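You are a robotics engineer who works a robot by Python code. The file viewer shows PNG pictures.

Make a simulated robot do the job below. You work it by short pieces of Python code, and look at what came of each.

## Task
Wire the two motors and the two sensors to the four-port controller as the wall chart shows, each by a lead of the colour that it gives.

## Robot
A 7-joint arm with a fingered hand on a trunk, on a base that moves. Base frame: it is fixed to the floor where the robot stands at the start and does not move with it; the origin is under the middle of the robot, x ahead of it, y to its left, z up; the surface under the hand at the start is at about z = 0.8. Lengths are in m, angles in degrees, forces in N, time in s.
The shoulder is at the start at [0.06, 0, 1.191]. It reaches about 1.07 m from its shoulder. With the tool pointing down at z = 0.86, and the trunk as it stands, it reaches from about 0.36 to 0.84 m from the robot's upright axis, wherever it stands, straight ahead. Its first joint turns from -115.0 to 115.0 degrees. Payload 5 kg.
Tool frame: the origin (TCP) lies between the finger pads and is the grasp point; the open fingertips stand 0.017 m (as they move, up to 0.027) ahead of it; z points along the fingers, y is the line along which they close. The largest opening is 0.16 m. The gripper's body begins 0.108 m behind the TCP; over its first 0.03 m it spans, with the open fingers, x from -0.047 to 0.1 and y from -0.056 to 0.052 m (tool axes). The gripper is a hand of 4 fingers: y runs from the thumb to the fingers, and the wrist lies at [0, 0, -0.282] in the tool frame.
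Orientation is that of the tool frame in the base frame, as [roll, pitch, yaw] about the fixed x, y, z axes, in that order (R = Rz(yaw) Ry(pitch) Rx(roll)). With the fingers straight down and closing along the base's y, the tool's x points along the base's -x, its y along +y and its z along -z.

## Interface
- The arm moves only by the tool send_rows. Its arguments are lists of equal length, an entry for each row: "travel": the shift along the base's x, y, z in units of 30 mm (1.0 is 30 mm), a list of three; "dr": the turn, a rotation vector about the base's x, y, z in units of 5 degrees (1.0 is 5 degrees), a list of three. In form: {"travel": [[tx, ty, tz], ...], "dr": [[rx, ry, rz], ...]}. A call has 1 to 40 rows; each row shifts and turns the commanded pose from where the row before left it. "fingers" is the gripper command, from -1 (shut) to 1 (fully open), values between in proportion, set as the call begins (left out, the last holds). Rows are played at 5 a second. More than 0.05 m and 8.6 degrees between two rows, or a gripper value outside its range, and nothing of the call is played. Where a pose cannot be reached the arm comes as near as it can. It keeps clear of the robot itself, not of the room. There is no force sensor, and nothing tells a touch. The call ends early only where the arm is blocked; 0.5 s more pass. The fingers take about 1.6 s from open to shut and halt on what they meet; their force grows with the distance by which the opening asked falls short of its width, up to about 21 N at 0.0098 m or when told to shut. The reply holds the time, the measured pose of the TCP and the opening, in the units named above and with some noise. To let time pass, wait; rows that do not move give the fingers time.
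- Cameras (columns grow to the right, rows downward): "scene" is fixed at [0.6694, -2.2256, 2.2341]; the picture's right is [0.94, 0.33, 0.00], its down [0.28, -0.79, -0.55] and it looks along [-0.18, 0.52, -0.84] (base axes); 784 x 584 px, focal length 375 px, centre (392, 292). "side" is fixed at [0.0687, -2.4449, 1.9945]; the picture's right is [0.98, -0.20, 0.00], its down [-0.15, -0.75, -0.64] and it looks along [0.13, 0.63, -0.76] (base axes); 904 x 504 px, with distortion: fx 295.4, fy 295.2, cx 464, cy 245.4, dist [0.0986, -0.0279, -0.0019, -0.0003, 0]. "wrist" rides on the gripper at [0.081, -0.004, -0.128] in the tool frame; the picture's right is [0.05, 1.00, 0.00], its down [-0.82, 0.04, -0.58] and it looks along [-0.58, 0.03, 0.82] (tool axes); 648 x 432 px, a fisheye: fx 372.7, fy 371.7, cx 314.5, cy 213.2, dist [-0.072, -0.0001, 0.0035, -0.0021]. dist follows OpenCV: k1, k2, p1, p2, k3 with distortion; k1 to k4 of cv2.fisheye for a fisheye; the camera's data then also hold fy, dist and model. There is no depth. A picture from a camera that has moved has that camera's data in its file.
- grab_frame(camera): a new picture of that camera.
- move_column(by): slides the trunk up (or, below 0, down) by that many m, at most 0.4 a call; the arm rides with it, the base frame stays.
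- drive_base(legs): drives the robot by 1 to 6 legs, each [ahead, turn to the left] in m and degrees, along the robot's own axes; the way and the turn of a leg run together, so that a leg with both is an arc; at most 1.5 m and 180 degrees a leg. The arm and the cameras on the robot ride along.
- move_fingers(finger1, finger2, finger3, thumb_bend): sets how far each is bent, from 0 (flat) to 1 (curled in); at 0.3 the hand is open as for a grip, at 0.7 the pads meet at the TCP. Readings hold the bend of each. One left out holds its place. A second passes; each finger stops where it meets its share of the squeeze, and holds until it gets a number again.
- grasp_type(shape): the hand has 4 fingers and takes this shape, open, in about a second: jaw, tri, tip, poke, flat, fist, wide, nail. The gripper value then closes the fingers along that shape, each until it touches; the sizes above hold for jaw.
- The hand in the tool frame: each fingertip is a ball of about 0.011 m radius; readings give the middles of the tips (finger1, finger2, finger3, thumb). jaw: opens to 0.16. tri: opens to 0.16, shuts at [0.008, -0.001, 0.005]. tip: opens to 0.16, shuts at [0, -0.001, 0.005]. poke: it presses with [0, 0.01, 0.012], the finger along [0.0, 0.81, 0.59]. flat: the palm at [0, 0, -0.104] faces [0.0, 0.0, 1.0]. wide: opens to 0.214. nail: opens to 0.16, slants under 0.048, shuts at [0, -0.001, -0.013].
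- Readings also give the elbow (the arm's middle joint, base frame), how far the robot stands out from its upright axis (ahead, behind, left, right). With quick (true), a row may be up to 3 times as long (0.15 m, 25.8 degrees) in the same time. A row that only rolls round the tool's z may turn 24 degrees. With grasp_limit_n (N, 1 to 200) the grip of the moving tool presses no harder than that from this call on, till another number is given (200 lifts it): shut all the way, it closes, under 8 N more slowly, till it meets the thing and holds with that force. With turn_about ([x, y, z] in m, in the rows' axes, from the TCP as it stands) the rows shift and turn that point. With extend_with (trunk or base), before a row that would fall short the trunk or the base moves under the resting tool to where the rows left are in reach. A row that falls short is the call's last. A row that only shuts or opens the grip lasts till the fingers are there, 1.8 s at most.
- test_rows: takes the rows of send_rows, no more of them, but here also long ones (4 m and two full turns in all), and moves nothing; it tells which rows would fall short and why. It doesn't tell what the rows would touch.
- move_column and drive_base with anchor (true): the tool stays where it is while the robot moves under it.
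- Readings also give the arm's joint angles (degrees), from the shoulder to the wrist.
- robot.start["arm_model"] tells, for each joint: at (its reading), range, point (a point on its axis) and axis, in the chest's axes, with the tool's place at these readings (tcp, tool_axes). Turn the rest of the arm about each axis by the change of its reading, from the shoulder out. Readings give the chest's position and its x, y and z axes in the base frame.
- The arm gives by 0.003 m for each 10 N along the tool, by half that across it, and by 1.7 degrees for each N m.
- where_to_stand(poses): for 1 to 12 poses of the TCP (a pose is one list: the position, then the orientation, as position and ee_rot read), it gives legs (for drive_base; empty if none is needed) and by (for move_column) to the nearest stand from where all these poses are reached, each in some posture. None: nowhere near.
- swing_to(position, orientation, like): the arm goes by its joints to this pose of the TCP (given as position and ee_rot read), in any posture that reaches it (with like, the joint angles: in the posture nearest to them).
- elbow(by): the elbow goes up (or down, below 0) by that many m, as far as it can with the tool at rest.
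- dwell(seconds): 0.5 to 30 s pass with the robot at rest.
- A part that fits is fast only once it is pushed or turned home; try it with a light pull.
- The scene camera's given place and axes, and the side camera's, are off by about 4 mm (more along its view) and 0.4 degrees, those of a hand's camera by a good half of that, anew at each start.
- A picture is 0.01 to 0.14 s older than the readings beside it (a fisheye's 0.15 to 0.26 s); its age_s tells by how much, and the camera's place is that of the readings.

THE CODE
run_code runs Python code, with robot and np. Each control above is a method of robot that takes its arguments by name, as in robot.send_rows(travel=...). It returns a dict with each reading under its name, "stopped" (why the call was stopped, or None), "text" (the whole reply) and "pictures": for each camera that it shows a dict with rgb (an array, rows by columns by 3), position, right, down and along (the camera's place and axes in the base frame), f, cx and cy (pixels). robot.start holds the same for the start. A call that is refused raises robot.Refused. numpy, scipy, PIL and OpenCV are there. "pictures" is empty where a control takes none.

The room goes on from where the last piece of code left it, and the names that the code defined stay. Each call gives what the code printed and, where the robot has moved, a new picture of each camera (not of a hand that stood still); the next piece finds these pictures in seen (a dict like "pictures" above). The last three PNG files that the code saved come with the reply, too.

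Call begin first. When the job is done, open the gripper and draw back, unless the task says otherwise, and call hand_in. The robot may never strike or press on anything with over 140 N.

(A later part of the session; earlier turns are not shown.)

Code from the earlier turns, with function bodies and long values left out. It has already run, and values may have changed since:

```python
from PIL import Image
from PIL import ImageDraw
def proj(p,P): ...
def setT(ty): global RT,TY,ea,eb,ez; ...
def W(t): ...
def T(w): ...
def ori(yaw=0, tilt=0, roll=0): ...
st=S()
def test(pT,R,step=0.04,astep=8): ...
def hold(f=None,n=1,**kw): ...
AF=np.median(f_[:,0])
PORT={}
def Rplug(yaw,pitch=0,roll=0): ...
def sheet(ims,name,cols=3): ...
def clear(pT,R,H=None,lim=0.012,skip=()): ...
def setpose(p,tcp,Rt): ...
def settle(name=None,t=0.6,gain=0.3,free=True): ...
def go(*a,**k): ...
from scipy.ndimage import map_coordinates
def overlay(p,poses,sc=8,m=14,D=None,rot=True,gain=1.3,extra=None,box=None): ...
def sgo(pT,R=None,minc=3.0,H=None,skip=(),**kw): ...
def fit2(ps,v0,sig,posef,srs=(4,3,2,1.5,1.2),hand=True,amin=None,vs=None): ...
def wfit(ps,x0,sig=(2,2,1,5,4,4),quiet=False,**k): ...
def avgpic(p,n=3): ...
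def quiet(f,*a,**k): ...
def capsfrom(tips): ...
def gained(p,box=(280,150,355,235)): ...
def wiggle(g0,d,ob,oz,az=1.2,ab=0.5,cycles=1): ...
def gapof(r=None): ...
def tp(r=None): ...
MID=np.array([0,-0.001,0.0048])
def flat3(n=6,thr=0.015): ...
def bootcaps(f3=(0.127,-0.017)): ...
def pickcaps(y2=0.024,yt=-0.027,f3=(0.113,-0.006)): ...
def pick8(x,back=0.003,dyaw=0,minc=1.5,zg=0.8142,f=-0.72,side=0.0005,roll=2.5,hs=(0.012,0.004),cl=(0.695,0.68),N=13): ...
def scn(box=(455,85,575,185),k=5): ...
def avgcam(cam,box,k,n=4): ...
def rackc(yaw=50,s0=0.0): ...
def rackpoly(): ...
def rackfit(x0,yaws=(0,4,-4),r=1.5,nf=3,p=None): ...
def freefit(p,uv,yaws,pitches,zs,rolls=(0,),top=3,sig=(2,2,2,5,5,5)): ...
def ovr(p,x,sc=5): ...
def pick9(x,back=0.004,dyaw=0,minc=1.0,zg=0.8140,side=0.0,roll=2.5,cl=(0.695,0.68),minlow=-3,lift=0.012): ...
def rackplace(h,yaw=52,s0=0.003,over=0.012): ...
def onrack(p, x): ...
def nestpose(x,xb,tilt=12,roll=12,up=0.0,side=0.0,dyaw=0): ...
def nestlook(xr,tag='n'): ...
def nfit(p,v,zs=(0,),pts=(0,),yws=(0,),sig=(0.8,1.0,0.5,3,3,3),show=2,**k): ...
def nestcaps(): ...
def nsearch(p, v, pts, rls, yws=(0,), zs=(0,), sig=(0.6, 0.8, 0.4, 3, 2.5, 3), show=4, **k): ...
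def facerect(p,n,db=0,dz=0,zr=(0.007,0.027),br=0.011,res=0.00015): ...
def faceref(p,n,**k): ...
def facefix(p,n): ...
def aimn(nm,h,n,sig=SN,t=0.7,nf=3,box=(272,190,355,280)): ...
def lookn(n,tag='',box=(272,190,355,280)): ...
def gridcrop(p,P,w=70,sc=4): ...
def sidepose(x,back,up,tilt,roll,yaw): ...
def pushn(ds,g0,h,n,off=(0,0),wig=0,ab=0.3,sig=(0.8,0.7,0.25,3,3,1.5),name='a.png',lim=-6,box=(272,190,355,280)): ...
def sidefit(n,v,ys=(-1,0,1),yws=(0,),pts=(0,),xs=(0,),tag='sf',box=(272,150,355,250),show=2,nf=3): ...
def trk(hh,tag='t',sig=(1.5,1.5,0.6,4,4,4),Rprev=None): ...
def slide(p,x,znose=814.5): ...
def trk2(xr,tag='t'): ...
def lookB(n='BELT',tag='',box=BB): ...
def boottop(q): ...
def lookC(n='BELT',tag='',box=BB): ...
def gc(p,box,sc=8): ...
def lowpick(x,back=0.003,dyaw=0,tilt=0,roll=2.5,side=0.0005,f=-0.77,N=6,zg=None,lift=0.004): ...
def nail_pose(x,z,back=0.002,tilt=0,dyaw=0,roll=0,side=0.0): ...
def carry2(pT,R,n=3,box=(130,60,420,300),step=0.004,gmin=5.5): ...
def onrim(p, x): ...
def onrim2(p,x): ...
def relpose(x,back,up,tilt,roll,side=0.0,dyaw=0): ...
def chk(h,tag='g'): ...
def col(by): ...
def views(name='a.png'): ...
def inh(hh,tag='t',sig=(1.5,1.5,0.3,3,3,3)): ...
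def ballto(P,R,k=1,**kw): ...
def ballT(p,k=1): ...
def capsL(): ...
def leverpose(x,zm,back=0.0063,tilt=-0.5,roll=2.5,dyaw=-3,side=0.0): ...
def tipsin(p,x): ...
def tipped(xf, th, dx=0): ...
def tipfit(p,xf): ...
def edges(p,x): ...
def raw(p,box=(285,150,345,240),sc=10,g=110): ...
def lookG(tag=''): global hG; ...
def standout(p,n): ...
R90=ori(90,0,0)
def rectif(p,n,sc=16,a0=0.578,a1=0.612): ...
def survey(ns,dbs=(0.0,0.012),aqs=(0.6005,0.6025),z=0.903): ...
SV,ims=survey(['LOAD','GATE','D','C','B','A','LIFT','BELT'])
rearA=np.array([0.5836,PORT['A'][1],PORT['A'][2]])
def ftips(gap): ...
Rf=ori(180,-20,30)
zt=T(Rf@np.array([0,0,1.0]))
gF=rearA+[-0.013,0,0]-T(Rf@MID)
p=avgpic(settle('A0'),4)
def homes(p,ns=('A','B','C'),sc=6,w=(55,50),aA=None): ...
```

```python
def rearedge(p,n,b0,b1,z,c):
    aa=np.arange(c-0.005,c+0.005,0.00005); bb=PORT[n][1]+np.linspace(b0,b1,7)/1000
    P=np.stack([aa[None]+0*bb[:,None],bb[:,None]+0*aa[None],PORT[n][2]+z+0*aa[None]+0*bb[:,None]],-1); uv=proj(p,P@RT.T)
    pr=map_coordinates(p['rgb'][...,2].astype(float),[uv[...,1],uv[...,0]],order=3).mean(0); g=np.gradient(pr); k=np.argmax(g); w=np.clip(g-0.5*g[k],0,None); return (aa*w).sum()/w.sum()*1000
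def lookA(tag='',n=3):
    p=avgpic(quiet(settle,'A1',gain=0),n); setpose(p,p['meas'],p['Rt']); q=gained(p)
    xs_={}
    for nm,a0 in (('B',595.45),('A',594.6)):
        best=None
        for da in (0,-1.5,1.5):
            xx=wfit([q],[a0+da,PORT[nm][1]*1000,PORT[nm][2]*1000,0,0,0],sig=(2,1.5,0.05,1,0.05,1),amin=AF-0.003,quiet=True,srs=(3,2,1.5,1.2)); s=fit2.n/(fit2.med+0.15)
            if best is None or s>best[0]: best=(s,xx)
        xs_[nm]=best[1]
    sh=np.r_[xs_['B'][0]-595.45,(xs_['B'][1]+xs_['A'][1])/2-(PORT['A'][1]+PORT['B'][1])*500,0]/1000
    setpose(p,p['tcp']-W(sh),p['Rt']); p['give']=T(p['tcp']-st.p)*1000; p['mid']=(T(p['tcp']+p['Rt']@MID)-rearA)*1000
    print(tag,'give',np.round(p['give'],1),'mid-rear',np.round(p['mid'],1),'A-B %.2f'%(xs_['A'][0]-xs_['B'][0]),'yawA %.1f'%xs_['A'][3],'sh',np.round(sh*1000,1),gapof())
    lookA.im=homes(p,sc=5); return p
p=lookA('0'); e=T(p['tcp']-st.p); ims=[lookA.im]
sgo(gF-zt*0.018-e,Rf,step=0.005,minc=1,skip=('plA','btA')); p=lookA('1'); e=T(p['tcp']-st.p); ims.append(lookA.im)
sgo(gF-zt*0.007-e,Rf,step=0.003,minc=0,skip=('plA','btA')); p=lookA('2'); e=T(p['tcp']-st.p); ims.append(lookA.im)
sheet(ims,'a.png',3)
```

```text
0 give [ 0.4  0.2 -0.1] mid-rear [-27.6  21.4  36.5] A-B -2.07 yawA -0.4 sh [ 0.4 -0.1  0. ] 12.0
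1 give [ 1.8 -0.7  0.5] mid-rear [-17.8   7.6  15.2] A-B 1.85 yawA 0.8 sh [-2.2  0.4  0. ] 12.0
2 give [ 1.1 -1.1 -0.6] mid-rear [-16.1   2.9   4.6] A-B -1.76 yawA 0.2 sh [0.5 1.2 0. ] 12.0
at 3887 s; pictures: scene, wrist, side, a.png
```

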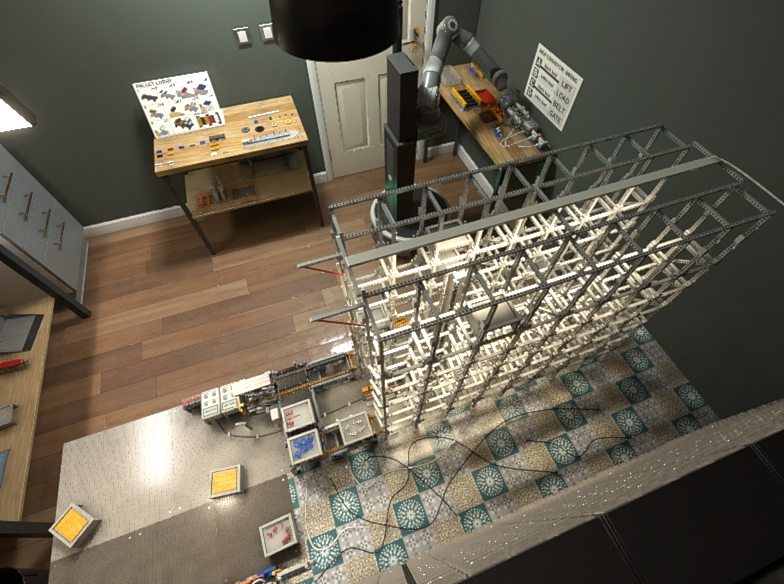

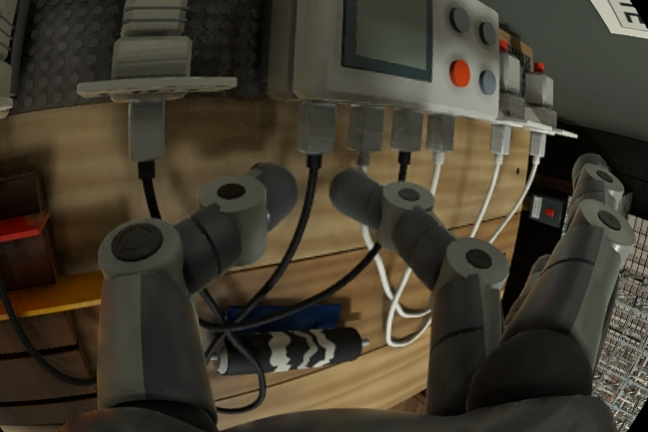

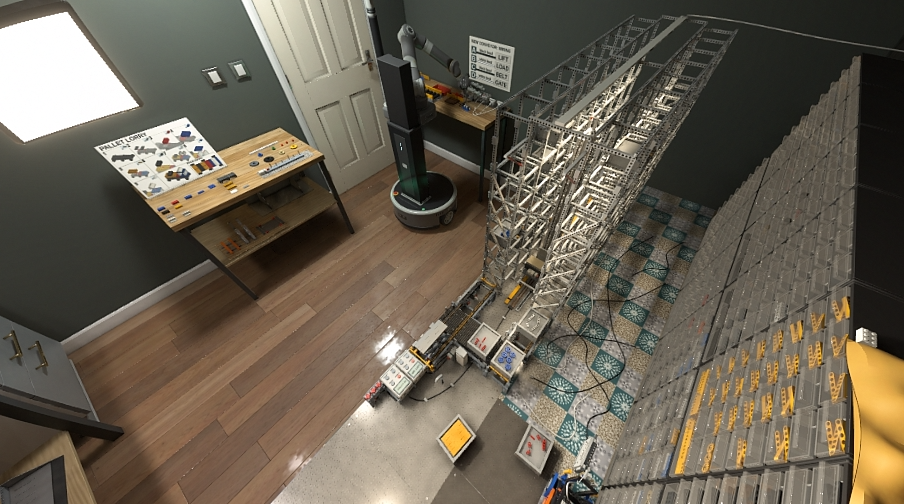

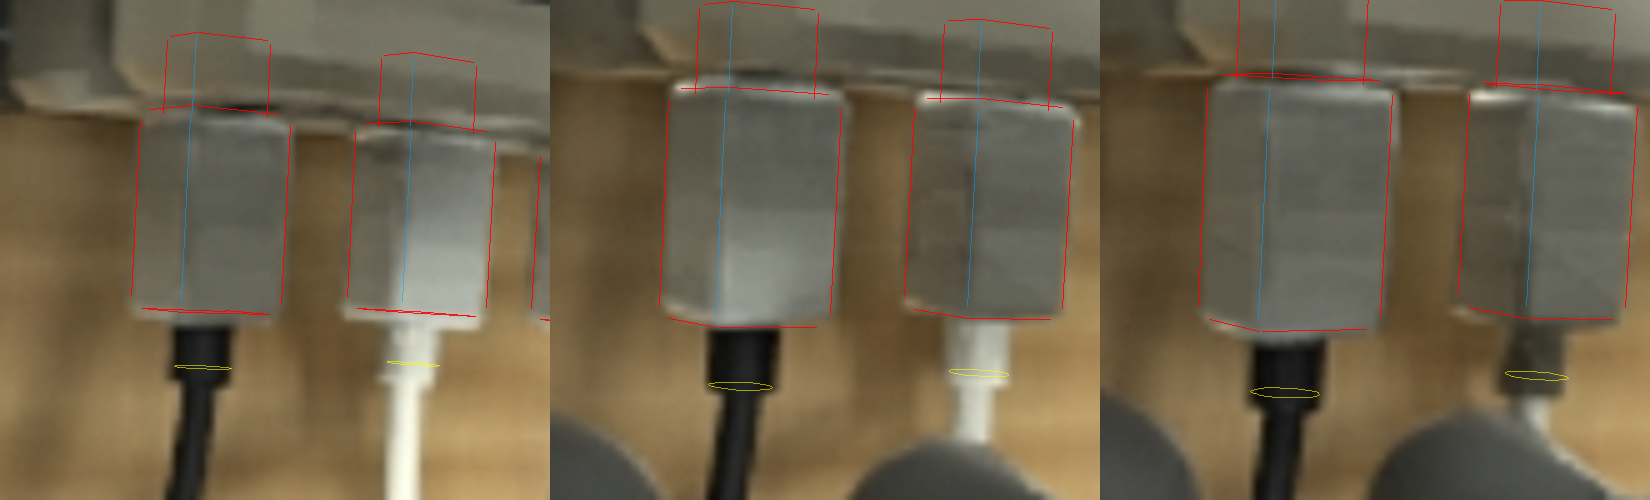

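```python
def latedge(p,n,a=0.5795):
    bb=PORT[n][1]+np.arange(-0.008,0.008,0.00005); aa=a+np.linspace(-0.0015,0.0015,5)
    P=np.stack([aa[:,None]+0*bb[None],bb[None]+0*aa[:,None],PORT[n][2]+0*aa[:,None]+0*bb[None]],-1); uv=proj(p,P@RT.T)
    pr=map_coordinates(p['rgb'].sum(2).astype(float),[uv[...,1],uv[...,0]],order=3).mean(0); w=np.clip((pr.min()+0.4*(np.percentile(pr,80)-pr.min()))-pr,0,None); return ((bb-PORT[n][1])*w).sum()/w.sum()*1000
def lookA(tag='',n=3):
    p=avgpic(quiet(settle,'A1',gain=0),n); setpose(p,p['meas'],p['Rt'])
    eA=rearedge(p,'A',1.5,4.5,0.0052,0.5835); eC=rearedge(p,'C',3.5,5.5,0.0052,0.5845); eL=rearedge(p,'LIFT',-1.5,1.5,0.0052,0.5845)
    ref=(eL*55.7+eC*72.9)/128.6; lb=latedge(p,'LIFT',a=eL/1000-0.004); lc=latedge(p,'C',a=eC/1000-0.004)
    sh=np.r_[ref-584.5,(lb*55.7+lc*72.9)/128.6,0]/1000
    setpose(p,p['tcp']-W(sh),p['Rt']); p['give']=T(p['tcp']-st.p)*1000; p['mid']=(T(p['tcp']+p['Rt']@MID)-rearA)*1000; p['short']=ref-eA
    print(tag,'give',np.round(p['give'],1),'mid-rear',np.round(p['mid'],1),'A short %.2f'%(ref-eA),'edges %.1f %.1f %.1f'%(eL,eA,eC),'lat %.1f %.1f'%(lb,lc),gapof())
    lookA.im=homes(p,sc=5,w=(50,55)); return p
p=lookA('2'); ims=[lookA.im]
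go(T(st.p)+(np.array([-13,0.3,0])-p['mid'])/1000,step=0.002); p=lookA('3'); ims.append(lookA.im)
sheet(ims,'a.png',2)
```

```text
2 give [ 2.  -1.1 -0.6] mid-rear [-15.2   2.9   4.6] A short 0.69 edges 583.9 583.4 584.3 lat -0.3 2.4 12.0
3 give [ 1.9 -1.3  0.2] mid-rear [-13.    0.2   0.8] A short 0.80 edges 584.3 583.8 584.7 lat -0.5 2.1 12.0
at 3889 s; pictures: scene, wrist, side, a.png
```

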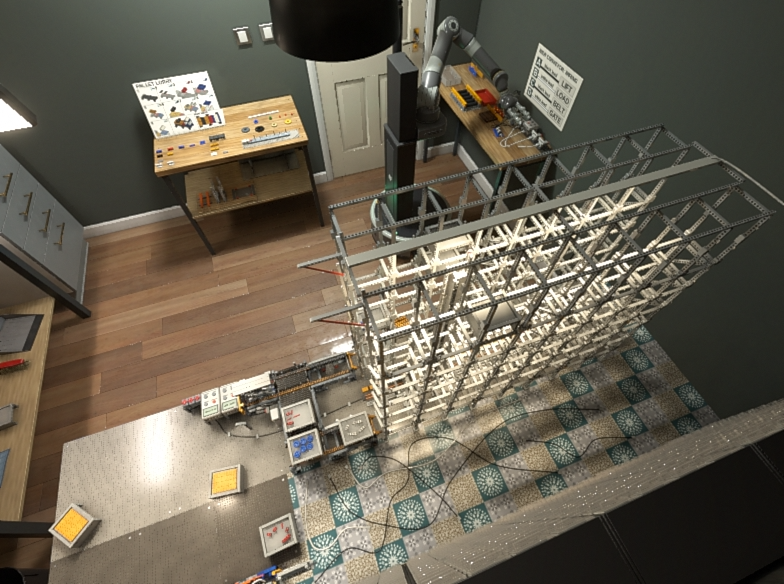

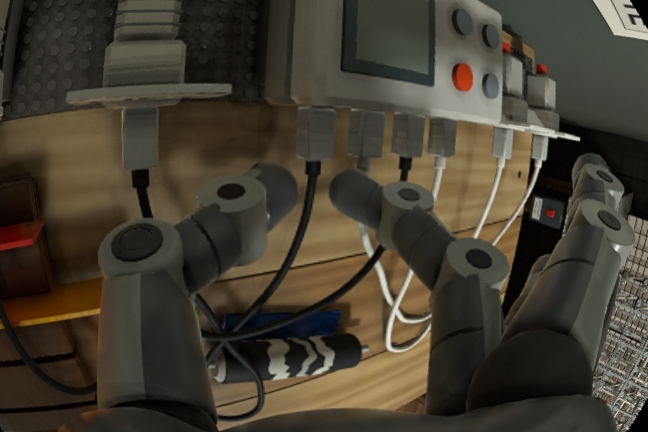

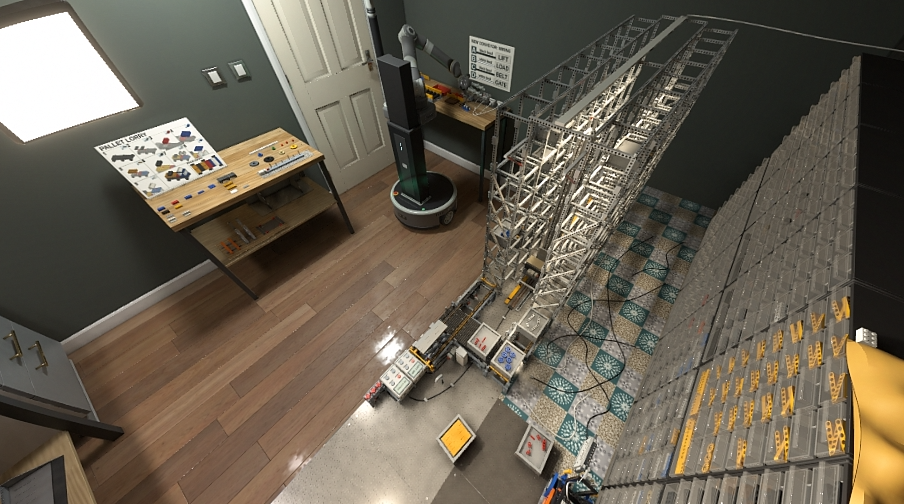

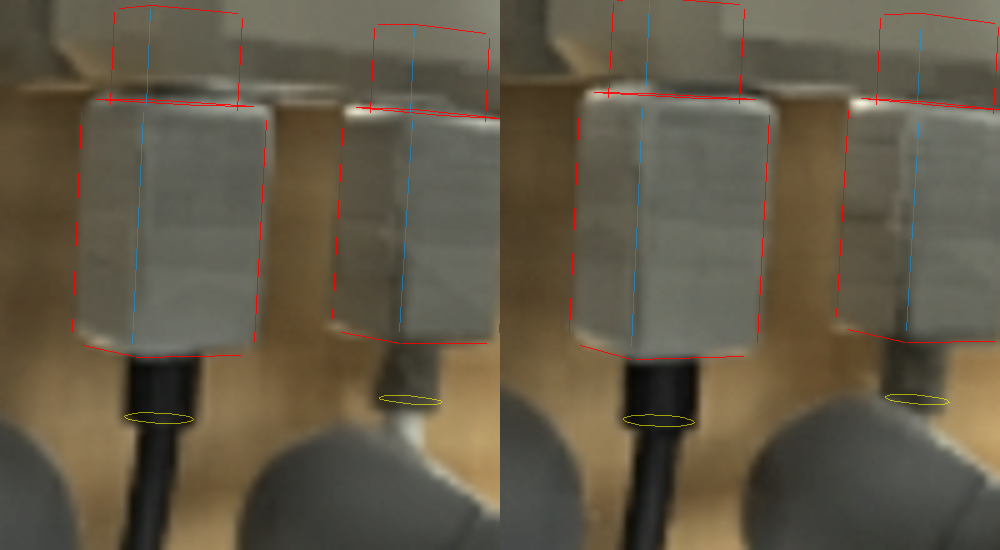

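```python
def lookA(tag='',n=3):
    p=avgpic(quiet(settle,'A1',gain=0),n); setpose(p,p['meas'],p['Rt'])
    setpose(p,p['tcp']+W([0,0,DZ]),p['Rt'])
    eA=rearedge(p,'A',1.5,4.5,0.0052,0.5835); eC=rearedge(p,'C',3.5,5.5,0.0052,0.5845); eL=rearedge(p,'LIFT',-1.5,1.5,0.0052,0.5845)
    ref=(eL*55.7+eC*72.9)/128.6; lb=latedge(p,'LIFT',a=eL/1000-0.003); lc=latedge(p,'C',a=eC/1000-0.003)
    sh=np.r_[ref-584.5,(lb*55.7+lc*72.9)/128.6,0]/1000
    setpose(p,p['tcp']-W(sh),p['Rt']); p['give']=T(p['tcp']-st.p)*1000; p['mid']=(T(p['tcp']+p['Rt']@MID)-rearA)*1000; p['short']=ref-eA
    print(tag,'give',np.round(p['give'],1),'mid-rear',np.round(p['mid'],1),'A short %.2f'%(ref-eA),'edges %.1f %.1f %.1f'%(eL,eA,eC),'lat %.1f %.1f'%(lb,lc),gapof())
    lookA.im=homes(p,sc=5,w=(48,58)); return p
DZ=0.002
p=lookA('4')
go(T(st.p)+(np.array([-12.5,0.0,0])-p['mid'])/1000,step=0.001)
hold(-0.905,2,grasp_limit_n=200); print(tp())
p=lookA('5'); ims=[lookA.im]
gP=T(st.p)+(np.array([-12.0,0.0,0])-p['mid'])/1000
for d in (1.5,3.0,4.0):
    go(gP+[d/1000,0,0],step=0.001); p=lookA(d); ims.append(lookA.im)
sheet(ims,'a.png',4)
```

```text
4 give [ 2.3 -0.   2.2] mid-rear [-12.7   1.4   2.8] A short 0.90 edges 584.0 583.3 584.4 lat -0.7 0.1 12.0
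f2 [14.6  6.5] th [-15.2   4.1] dist 29.9 ang 4.6 bend [0.02, 0.68, 0.01, 0.68]
5 give [2.2 1.6 4.3] mid-rear [-12.6   1.6   2.1] A short 0.86 edges 583.3 582.6 583.7 lat -0.4 -1.3 5.8
1.5 give [2.  0.7 3.7] mid-rear [-10.6  -0.9  -0.5] A short 0.68 edges 583.3 582.7 583.5 lat -0.5 -0.5 5.8
3.0 give [2.1 0.2 2.4] mid-rear [-9.1 -1.4 -1.9] A short 0.70 edges 583.3 582.8 583.7 lat -1.5 -1.2 5.8
4.0 give [2.  0.2 2.4] mid-rear [-8.2 -1.4 -1.8] A short 0.75 edges 583.1 582.7 583.8 lat -1.1 -1.0 5.8
at 3897 s; pictures: scene, wrist, side, a.png
```

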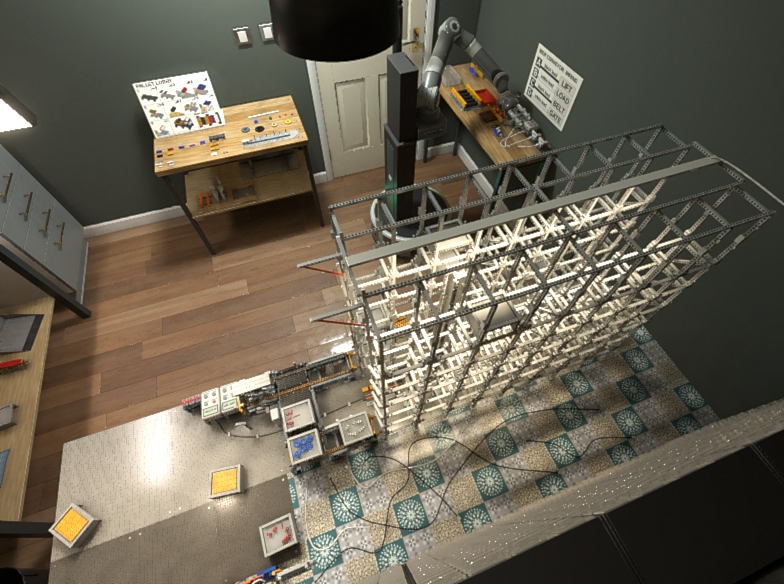

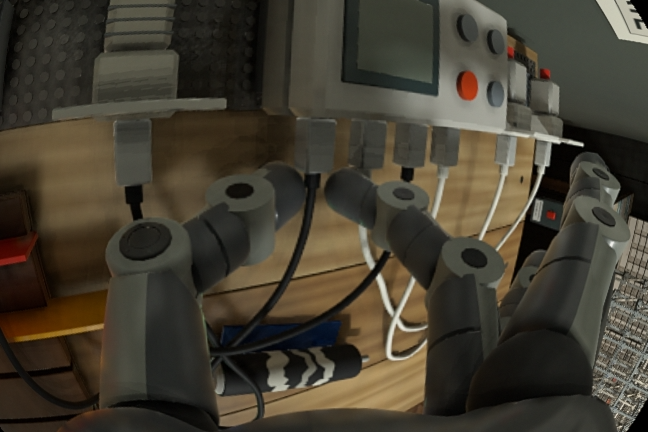

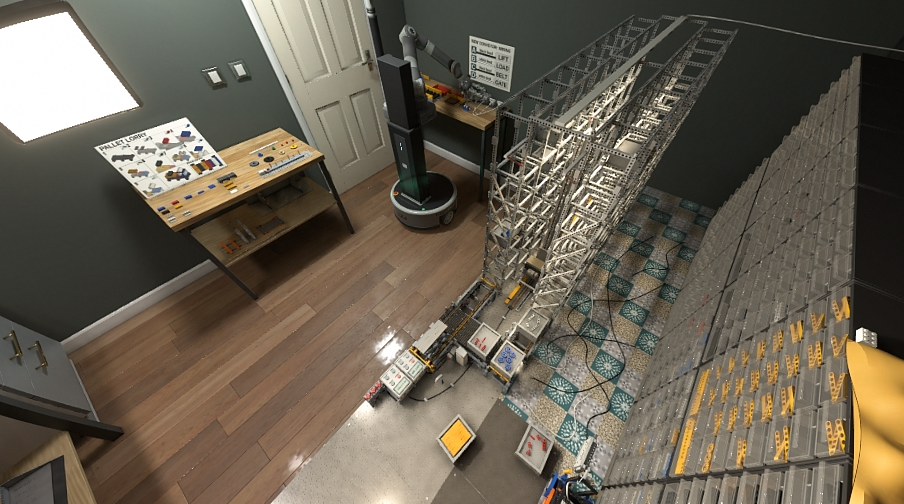

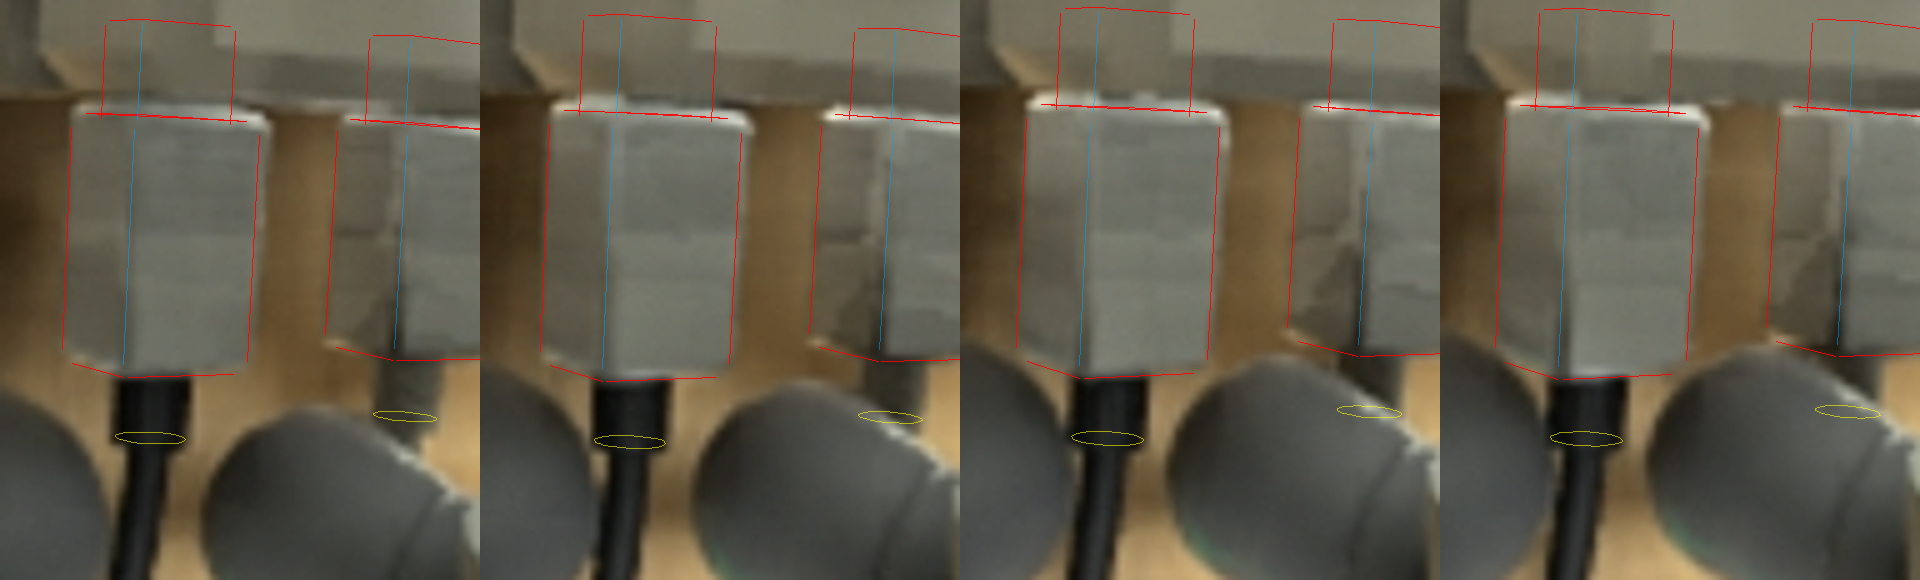

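```python
ims=[]
for d in (4.0,4.8,5.6,6.4,7.2):
    wiggle(gP,d,1.9,1.0,az=0.8,ab=0.4,cycles=1); p=lookA(d); ims.append(lookA.im)
    if p['give'][0]<-1.0 or p['short']<0.05: break
print(tp()); sheet(ims[-4:],'a.png',4)
```

```text
4.0 give [2.5 0.2 2.7] mid-rear [-7.7  0.5 -0.5] A short 0.95 edges 583.5 582.9 584.1 lat -1.1 -1.6 8.0
4.8 give [ 2.1 -0.3  2.3] mid-rear [-7.3  0.  -1. ] A short 0.80 edges 583.4 582.9 583.9 lat -1.6 -0.6 7.9
5.6 give [2.3 0.2 2.7] mid-rear [-6.3  0.5 -0.6] A short 0.90 edges 582.9 582.4 583.6 lat -0.8 -0.8 3.7
6.4 give [1.9 0.4 3. ] mid-rear [-5.9  0.7 -0.3] A short 0.66 edges 582.9 582.5 583.3 lat 0.5 1.6 4.9
7.2 give [1.4 0.4 2. ] mid-rear [-5.6  0.7 -1.2] A short 0.22 edges 583.0 583.1 583.5 lat 0.4 1.8 5.1
f2 [13.5  5.5] th [-15.6   4.9] dist 29.1 ang 1.2 bend [0.04, 0.69, 0.04, 0.69]
at 3912 s; pictures: scene, wrist, side, a.png
```

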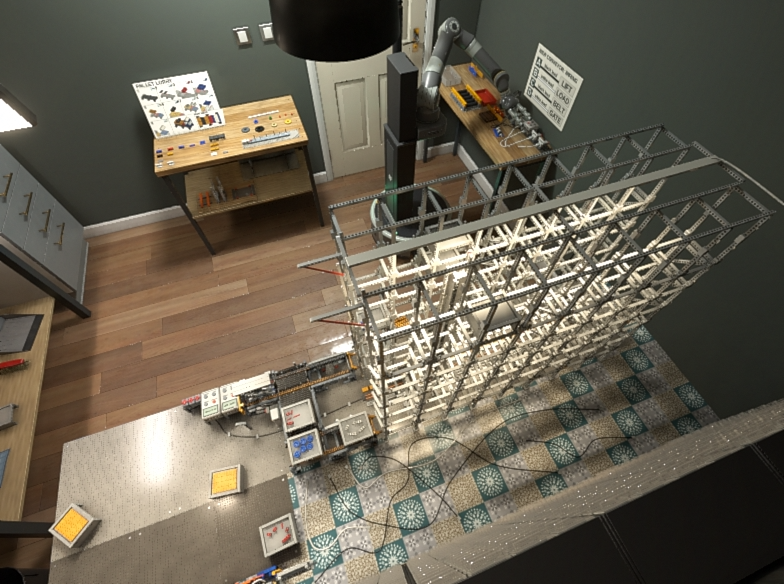

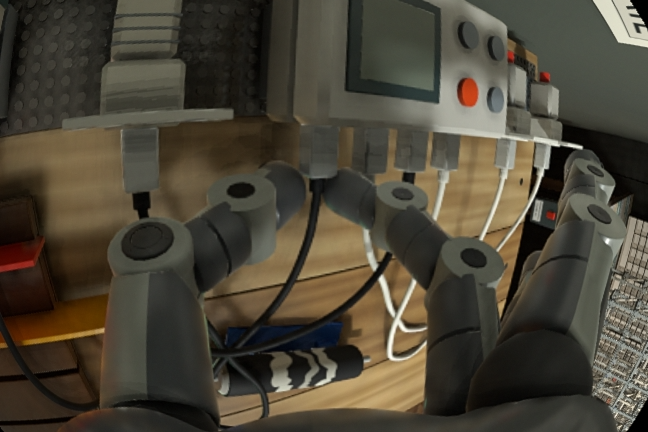

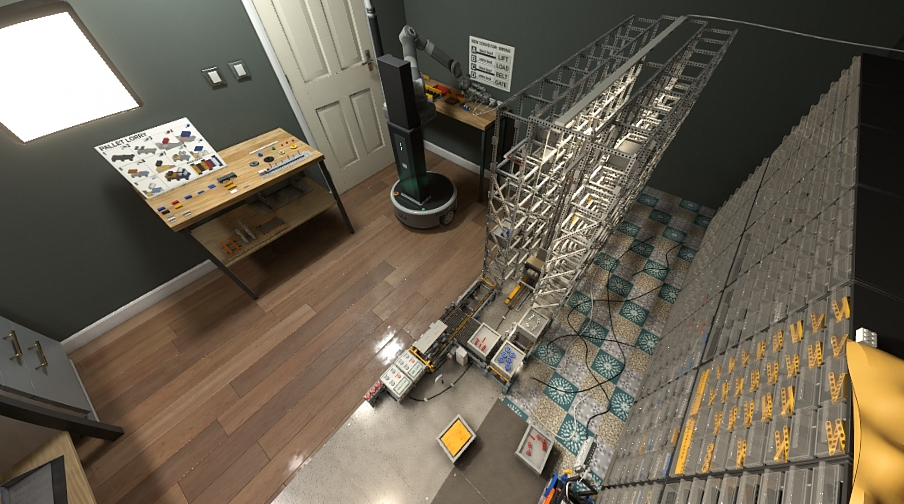

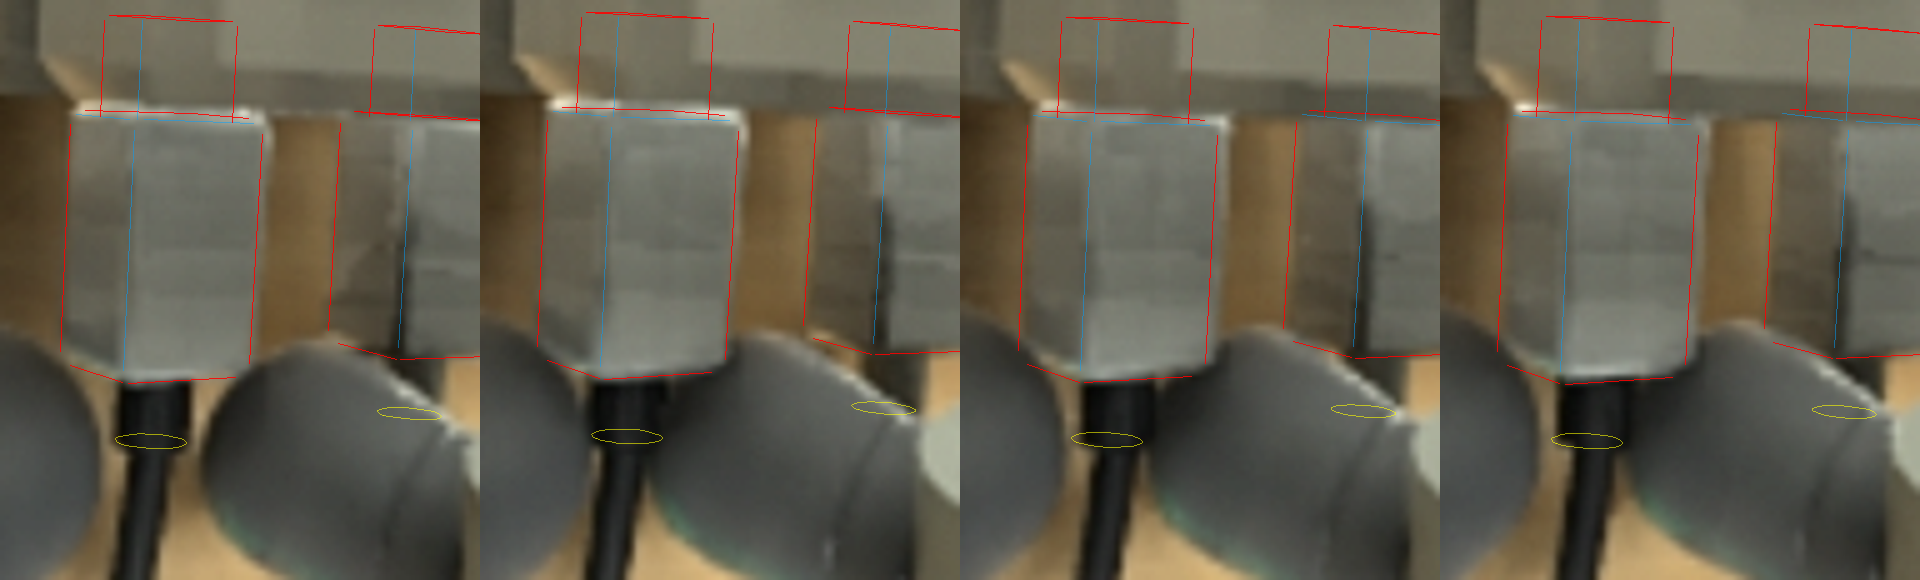

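```python
ims=[]
for d in (7.9,8.6,9.3):
    wiggle(gP,d,1.7,1.3,az=0.7,ab=0.4,cycles=1); p=lookA(d); ims.append(lookA.im)
    if p['give'][0]<-0.8: break
print(tp()); sheet(ims[-4:],'a.png',4)
```

```text
7.9 give [1.7 1.1 4.1] mid-rear [-4.6  1.3  1.2] A short 0.32 edges 583.7 583.5 583.9 lat 0.1 -0.7 4.6
8.6 give [1.5 1.1 2.6] mid-rear [-4.1  1.2 -0.3] A short 0.02 edges 583.2 583.3 583.5 lat -0.5 -0.7 5.7
9.3 give [1.3 1.6 3. ] mid-rear [-3.6  1.7  0. ] A short -0.17 edges 583.3 583.9 584.0 lat -1.2 -1.6 7.5
f2 [14.1  5.7] th [-17.4   5.1] dist 31.5 ang 1.1 bend [0.04, 0.68, 0.04, 0.69]
at 3919 s; pictures: scene, wrist, side, a.png
```

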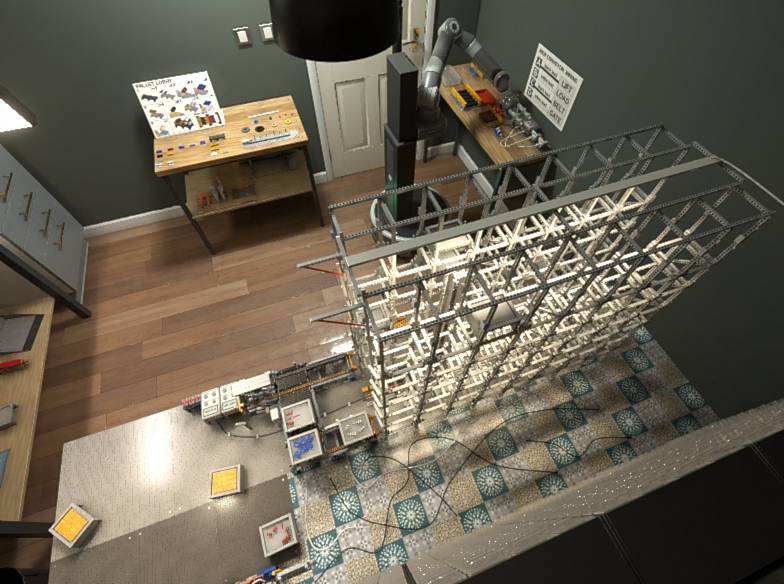

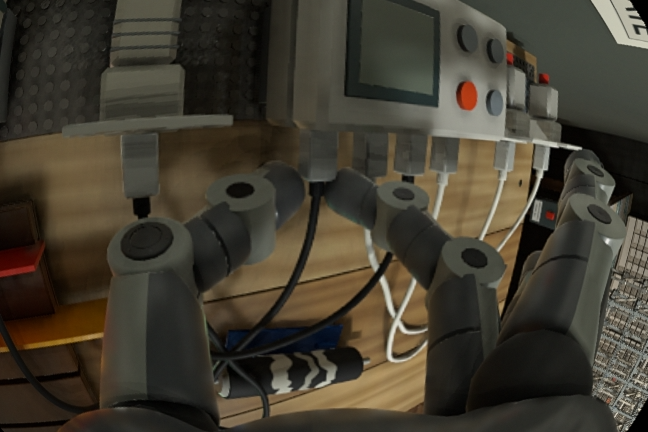

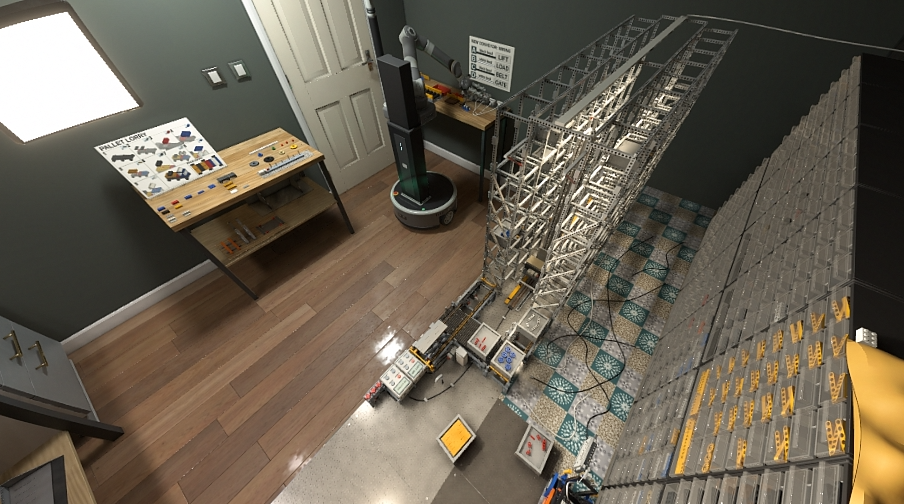

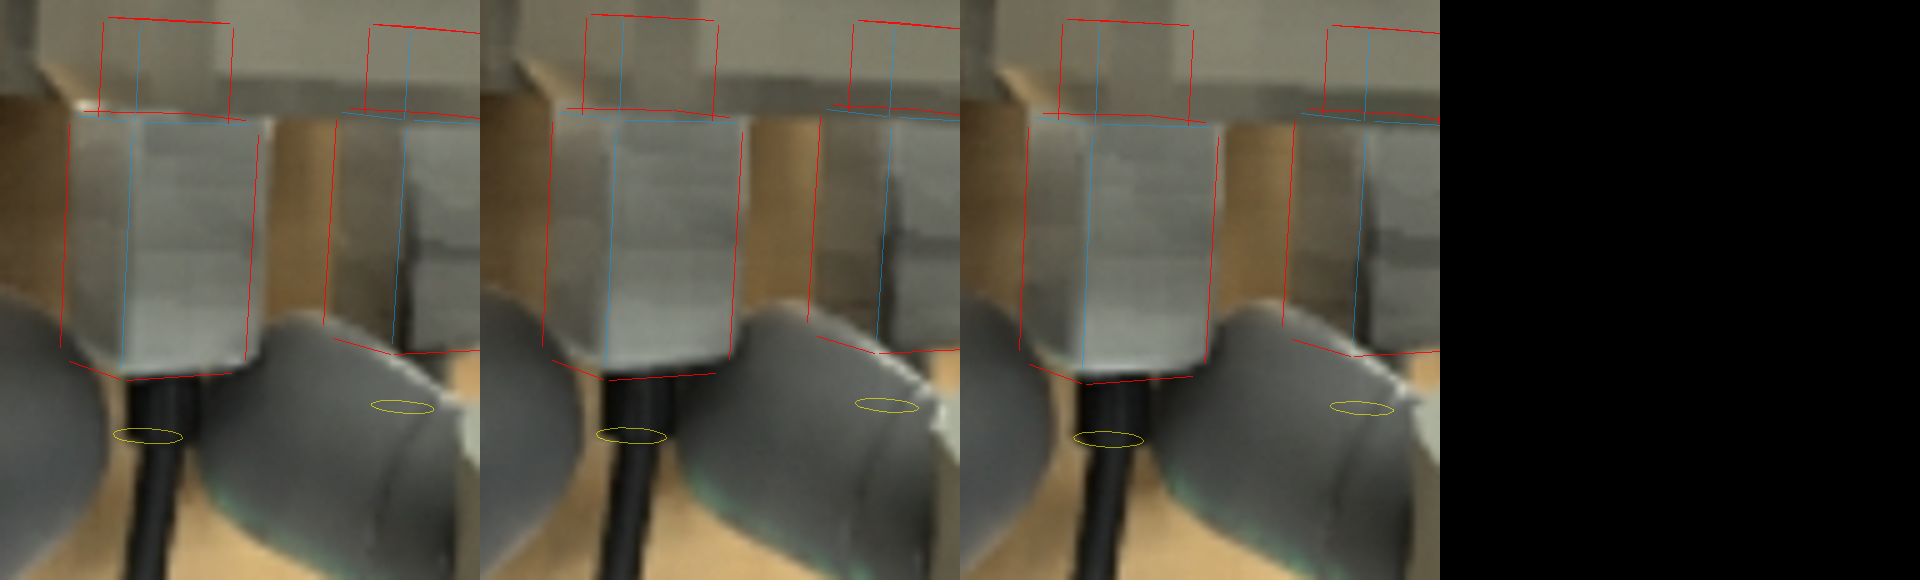

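```python
go(gP+np.array([7.0,1.5,1.2])/1000,step=0.0007)
hold(-0.85,2); print(tp())
go(gP+np.array([3.0,1.5,1.2])/1000,step=0.001); hold(-0.83,2); p=lookA('off')
go(T(st.p)+[-0.003,0,0],step=0.002); go(T(st.p)-zt*0.012,step=0.003); p=lookA('up'); ims=[lookA.im]
sgo(T(st.p)-zt*0.05,step=0.01,minc=3,skip=('plA','btA'))
sgo([0.54,-0.33,0.955],ori(180,-10,15),step=0.02,astep=6,minc=6); sgo([0.54,-0.34,0.96],ori(135,0,5),step=0.02,astep=7,minc=8); sgo([0.56,-0.36,0.945],R90,step=0.02,astep=7,minc=8)
hold(0.3,5,grasp_limit_n=200)
SV2,ims=survey(['A','B','C','D'])
sheet(ims,'a.png',4)
```

```text
f2 [16.6  6.3] th [-20.    5.3] dist 36.6 ang 1.6 bend [0.04, 0.68, 0.04, 0.67]
off give [4.5 1.3 3.3] mid-rear [-6.7  1.2  0.2] A short 0.13 edges 582.3 582.8 583.4 lat -1.1 -0.7 16.2
up give [3.8 0.4 3.1] mid-rear [-14.5   5.9   9.8] A short -0.22 edges 582.7 583.2 583.2 lat -0.6 -0.0 13.4
A [ 21.73  21.35 605.33] [0.36 0.34 0.41] cam a [0.6071 0.6081 0.6069 0.6085]
B [ 21.92  21.41 605.91] [0.2  0.39 0.19] cam a [0.6057 0.608  0.6061 0.6082]
C [ 21.74  21.64 606.37] [0.35 0.21 0.24] cam a [0.6057 0.6074 0.605  0.6069]
D [ 21.47  21.58 606.12] [0.47 0.41 0.34] cam a [0.6062 0.6084 0.6065 0.6079]
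at 3955 s; pictures: scene, wrist, side, a.png
```

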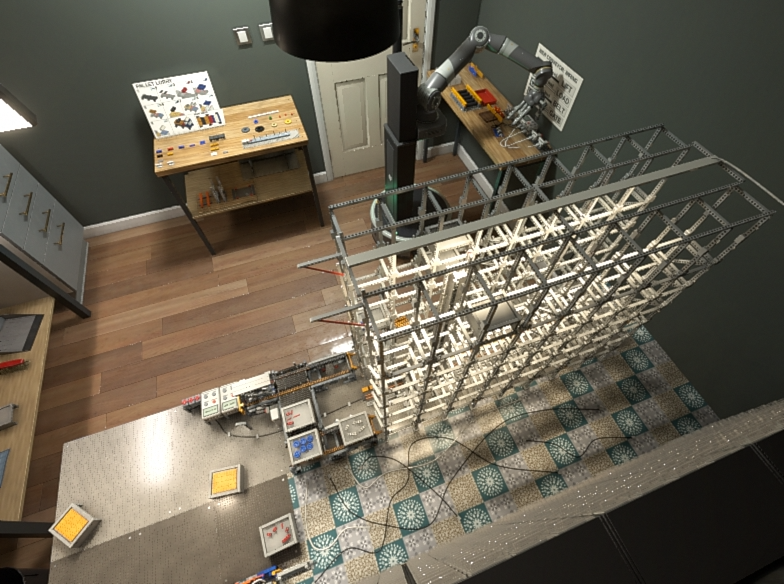

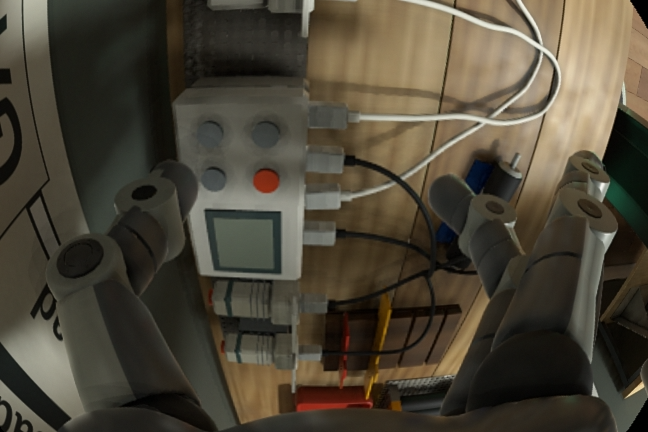

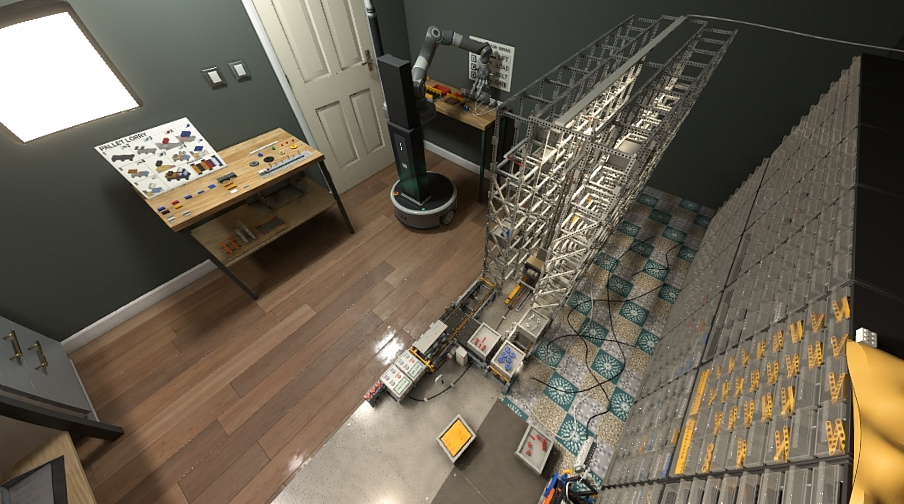

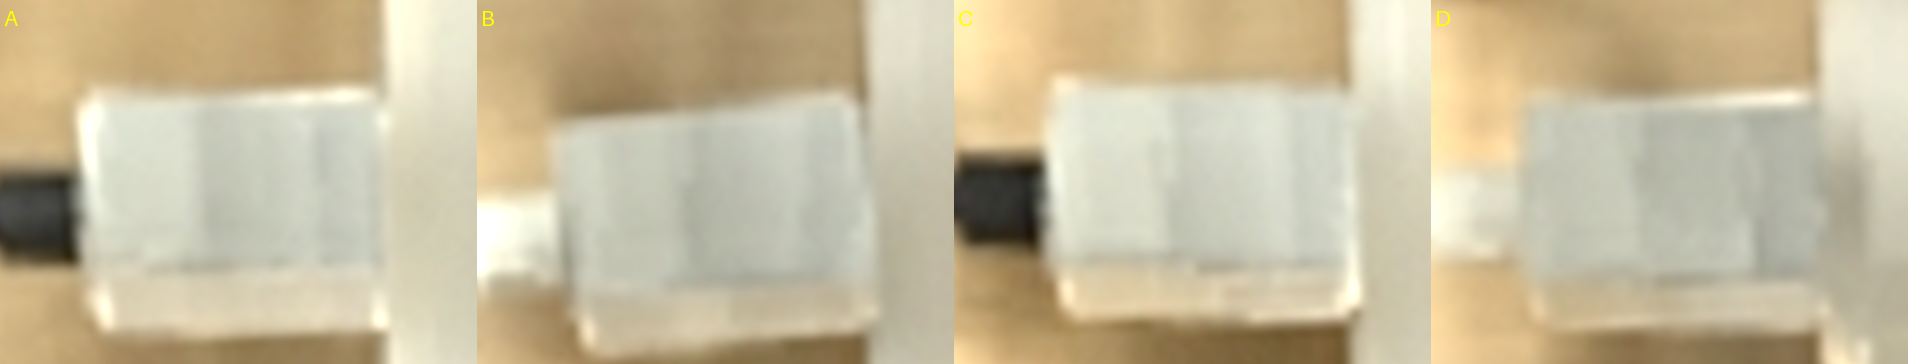

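```python
sgo([0.56,-0.38,0.95],R90,step=0.02,minc=4)
hold(-0.3,4,grasp_limit_n=200); st.last=robot.move_fingers(finger1=0,finger3=0); quiet(flat3,3); print(tp())
Rb=ori(180,-20,3); zb=T(Rb@np.array([0,0,1.0]))
rearB=np.array([0.5845,PORT['B'][1],PORT['B'][2]])
g=ballto(rearB+[-0.013,-0.015,0.008],Rb)
for off in ([0,0,0],[0.005,0.005,0]): print(clear(g+off,Rb,capsfrom(st.last['fingertips']),lim=0.012))
sgo([0.54,-0.37,0.96],ori(135,0,0),step=0.02,astep=7,minc=8); sgo([0.54,-0.37,0.94],ori(180,-15,3),step=0.02,astep=7,minc=8)
sgo(g-zb*0.03,Rb,step=0.012,astep=4,minc=6)
def lookB2(tag='',n=3):
    p=avgpic(quiet(settle,'B1',gain=0),n); setpose(p,p['meas'],p['Rt']); setpose(p,p['tcp']+W([0,0,DZ]),p['Rt']); q=gained(p); X={}
    eA=rearedge(p,'A',-1.5,1.5,0.0052,0.5845); eL=rearedge(p,'LIFT',-4,-1,0.0052,0.5845); da=(eA+eL)/2-584.5
    for nm in ('LIFT','A','B','C','D'):
        best=None
        for yw in ((0,3,6) if nm=='B' else (0,)):
          for db in (-1,0,1):
            xx=wfit([q],[595.45+da,PORT[nm][1]*1000-0.25*yw+db,PORT[nm][2]*1000,yw,0,0],sig=(0.2,1.5,0.05,3,0.05,0.5),amin=AF-0.003,quiet=True,srs=(2.5,2,1.5,1.2)); s=fit2.n/(fit2.med+0.15)
            if best is None or s>best[0]: best=(s,xx)
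        X[nm]=best[1]
    lat={k:v[1]+13*np.sin(np.radians(v[3]))-PORT[k][1]*1000 for k,v in X.items()}
    cam=T(p['position']); A_=np.array([[1,(PORT[k][1]-cam[1])/(cam[2]-0.84)] for k in lat]); s=np.linalg.lstsq(A_,np.array(list(lat.values())),rcond=None)[0]
    setpose(p,p['tcp']-W([da/1000,s[0]/1000,0]),p['Rt']); p['give']=T(p['tcp']-st.p)*1000; p['ball']=(ballT(p)-rearB)*1000; p['X']=X
    print(tag,'give',np.round(p['give'],1),'ball',np.round(p['ball'],1),'yaws',{k:round(float(v[3]),1) for k,v in X.items()},'db,dz',np.round(s,1))
    c=proj(p,W(np.r_[0.59,PORT['B'][1],0.838])).astype(int); bx=(c[0]-70,c[1]-45,c[0]+70,c[1]+65)
    lookB2.im=overlay(gained(p),[(W(np.r_[0.59545,PORT[k][1:]]),Rplug(0)) for k in 'ABC'],sc=4,box=bx,gain=1.0,rot=False); return p
DZ=0.0
p=lookB2('0'); lookB2.im.save('a.png')
```

```text
f2 [37.9  5.7] th [-40.3   4.2] dist 78.2 ang 1.1 bend [0.0, 0.56, 0.0, 0.56]
{'f1/GATElab': 4.9, 'f2/plB': 5.4, 'f2/btB': 4.1, 'f2/plC': 4.4, 'f2/btC': 2.4}
{'f1/GATElab': 2.5, 'f2/plB': -1.2, 'f2/btB': -2.1, 'f2/plC': 2.9, 'f2/btC': 3.5}
0 give [ 2.  -0.1  0.3] ball [-21.4 -13.6  36.2] yaws {'LIFT': 0.8, 'A': 0.3, 'B': 3.6, 'C': -0.6, 'D': 0.6} db,dz [-0.2 -0.2]
at 3965 s; pictures: scene, wrist, side, a.png
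```

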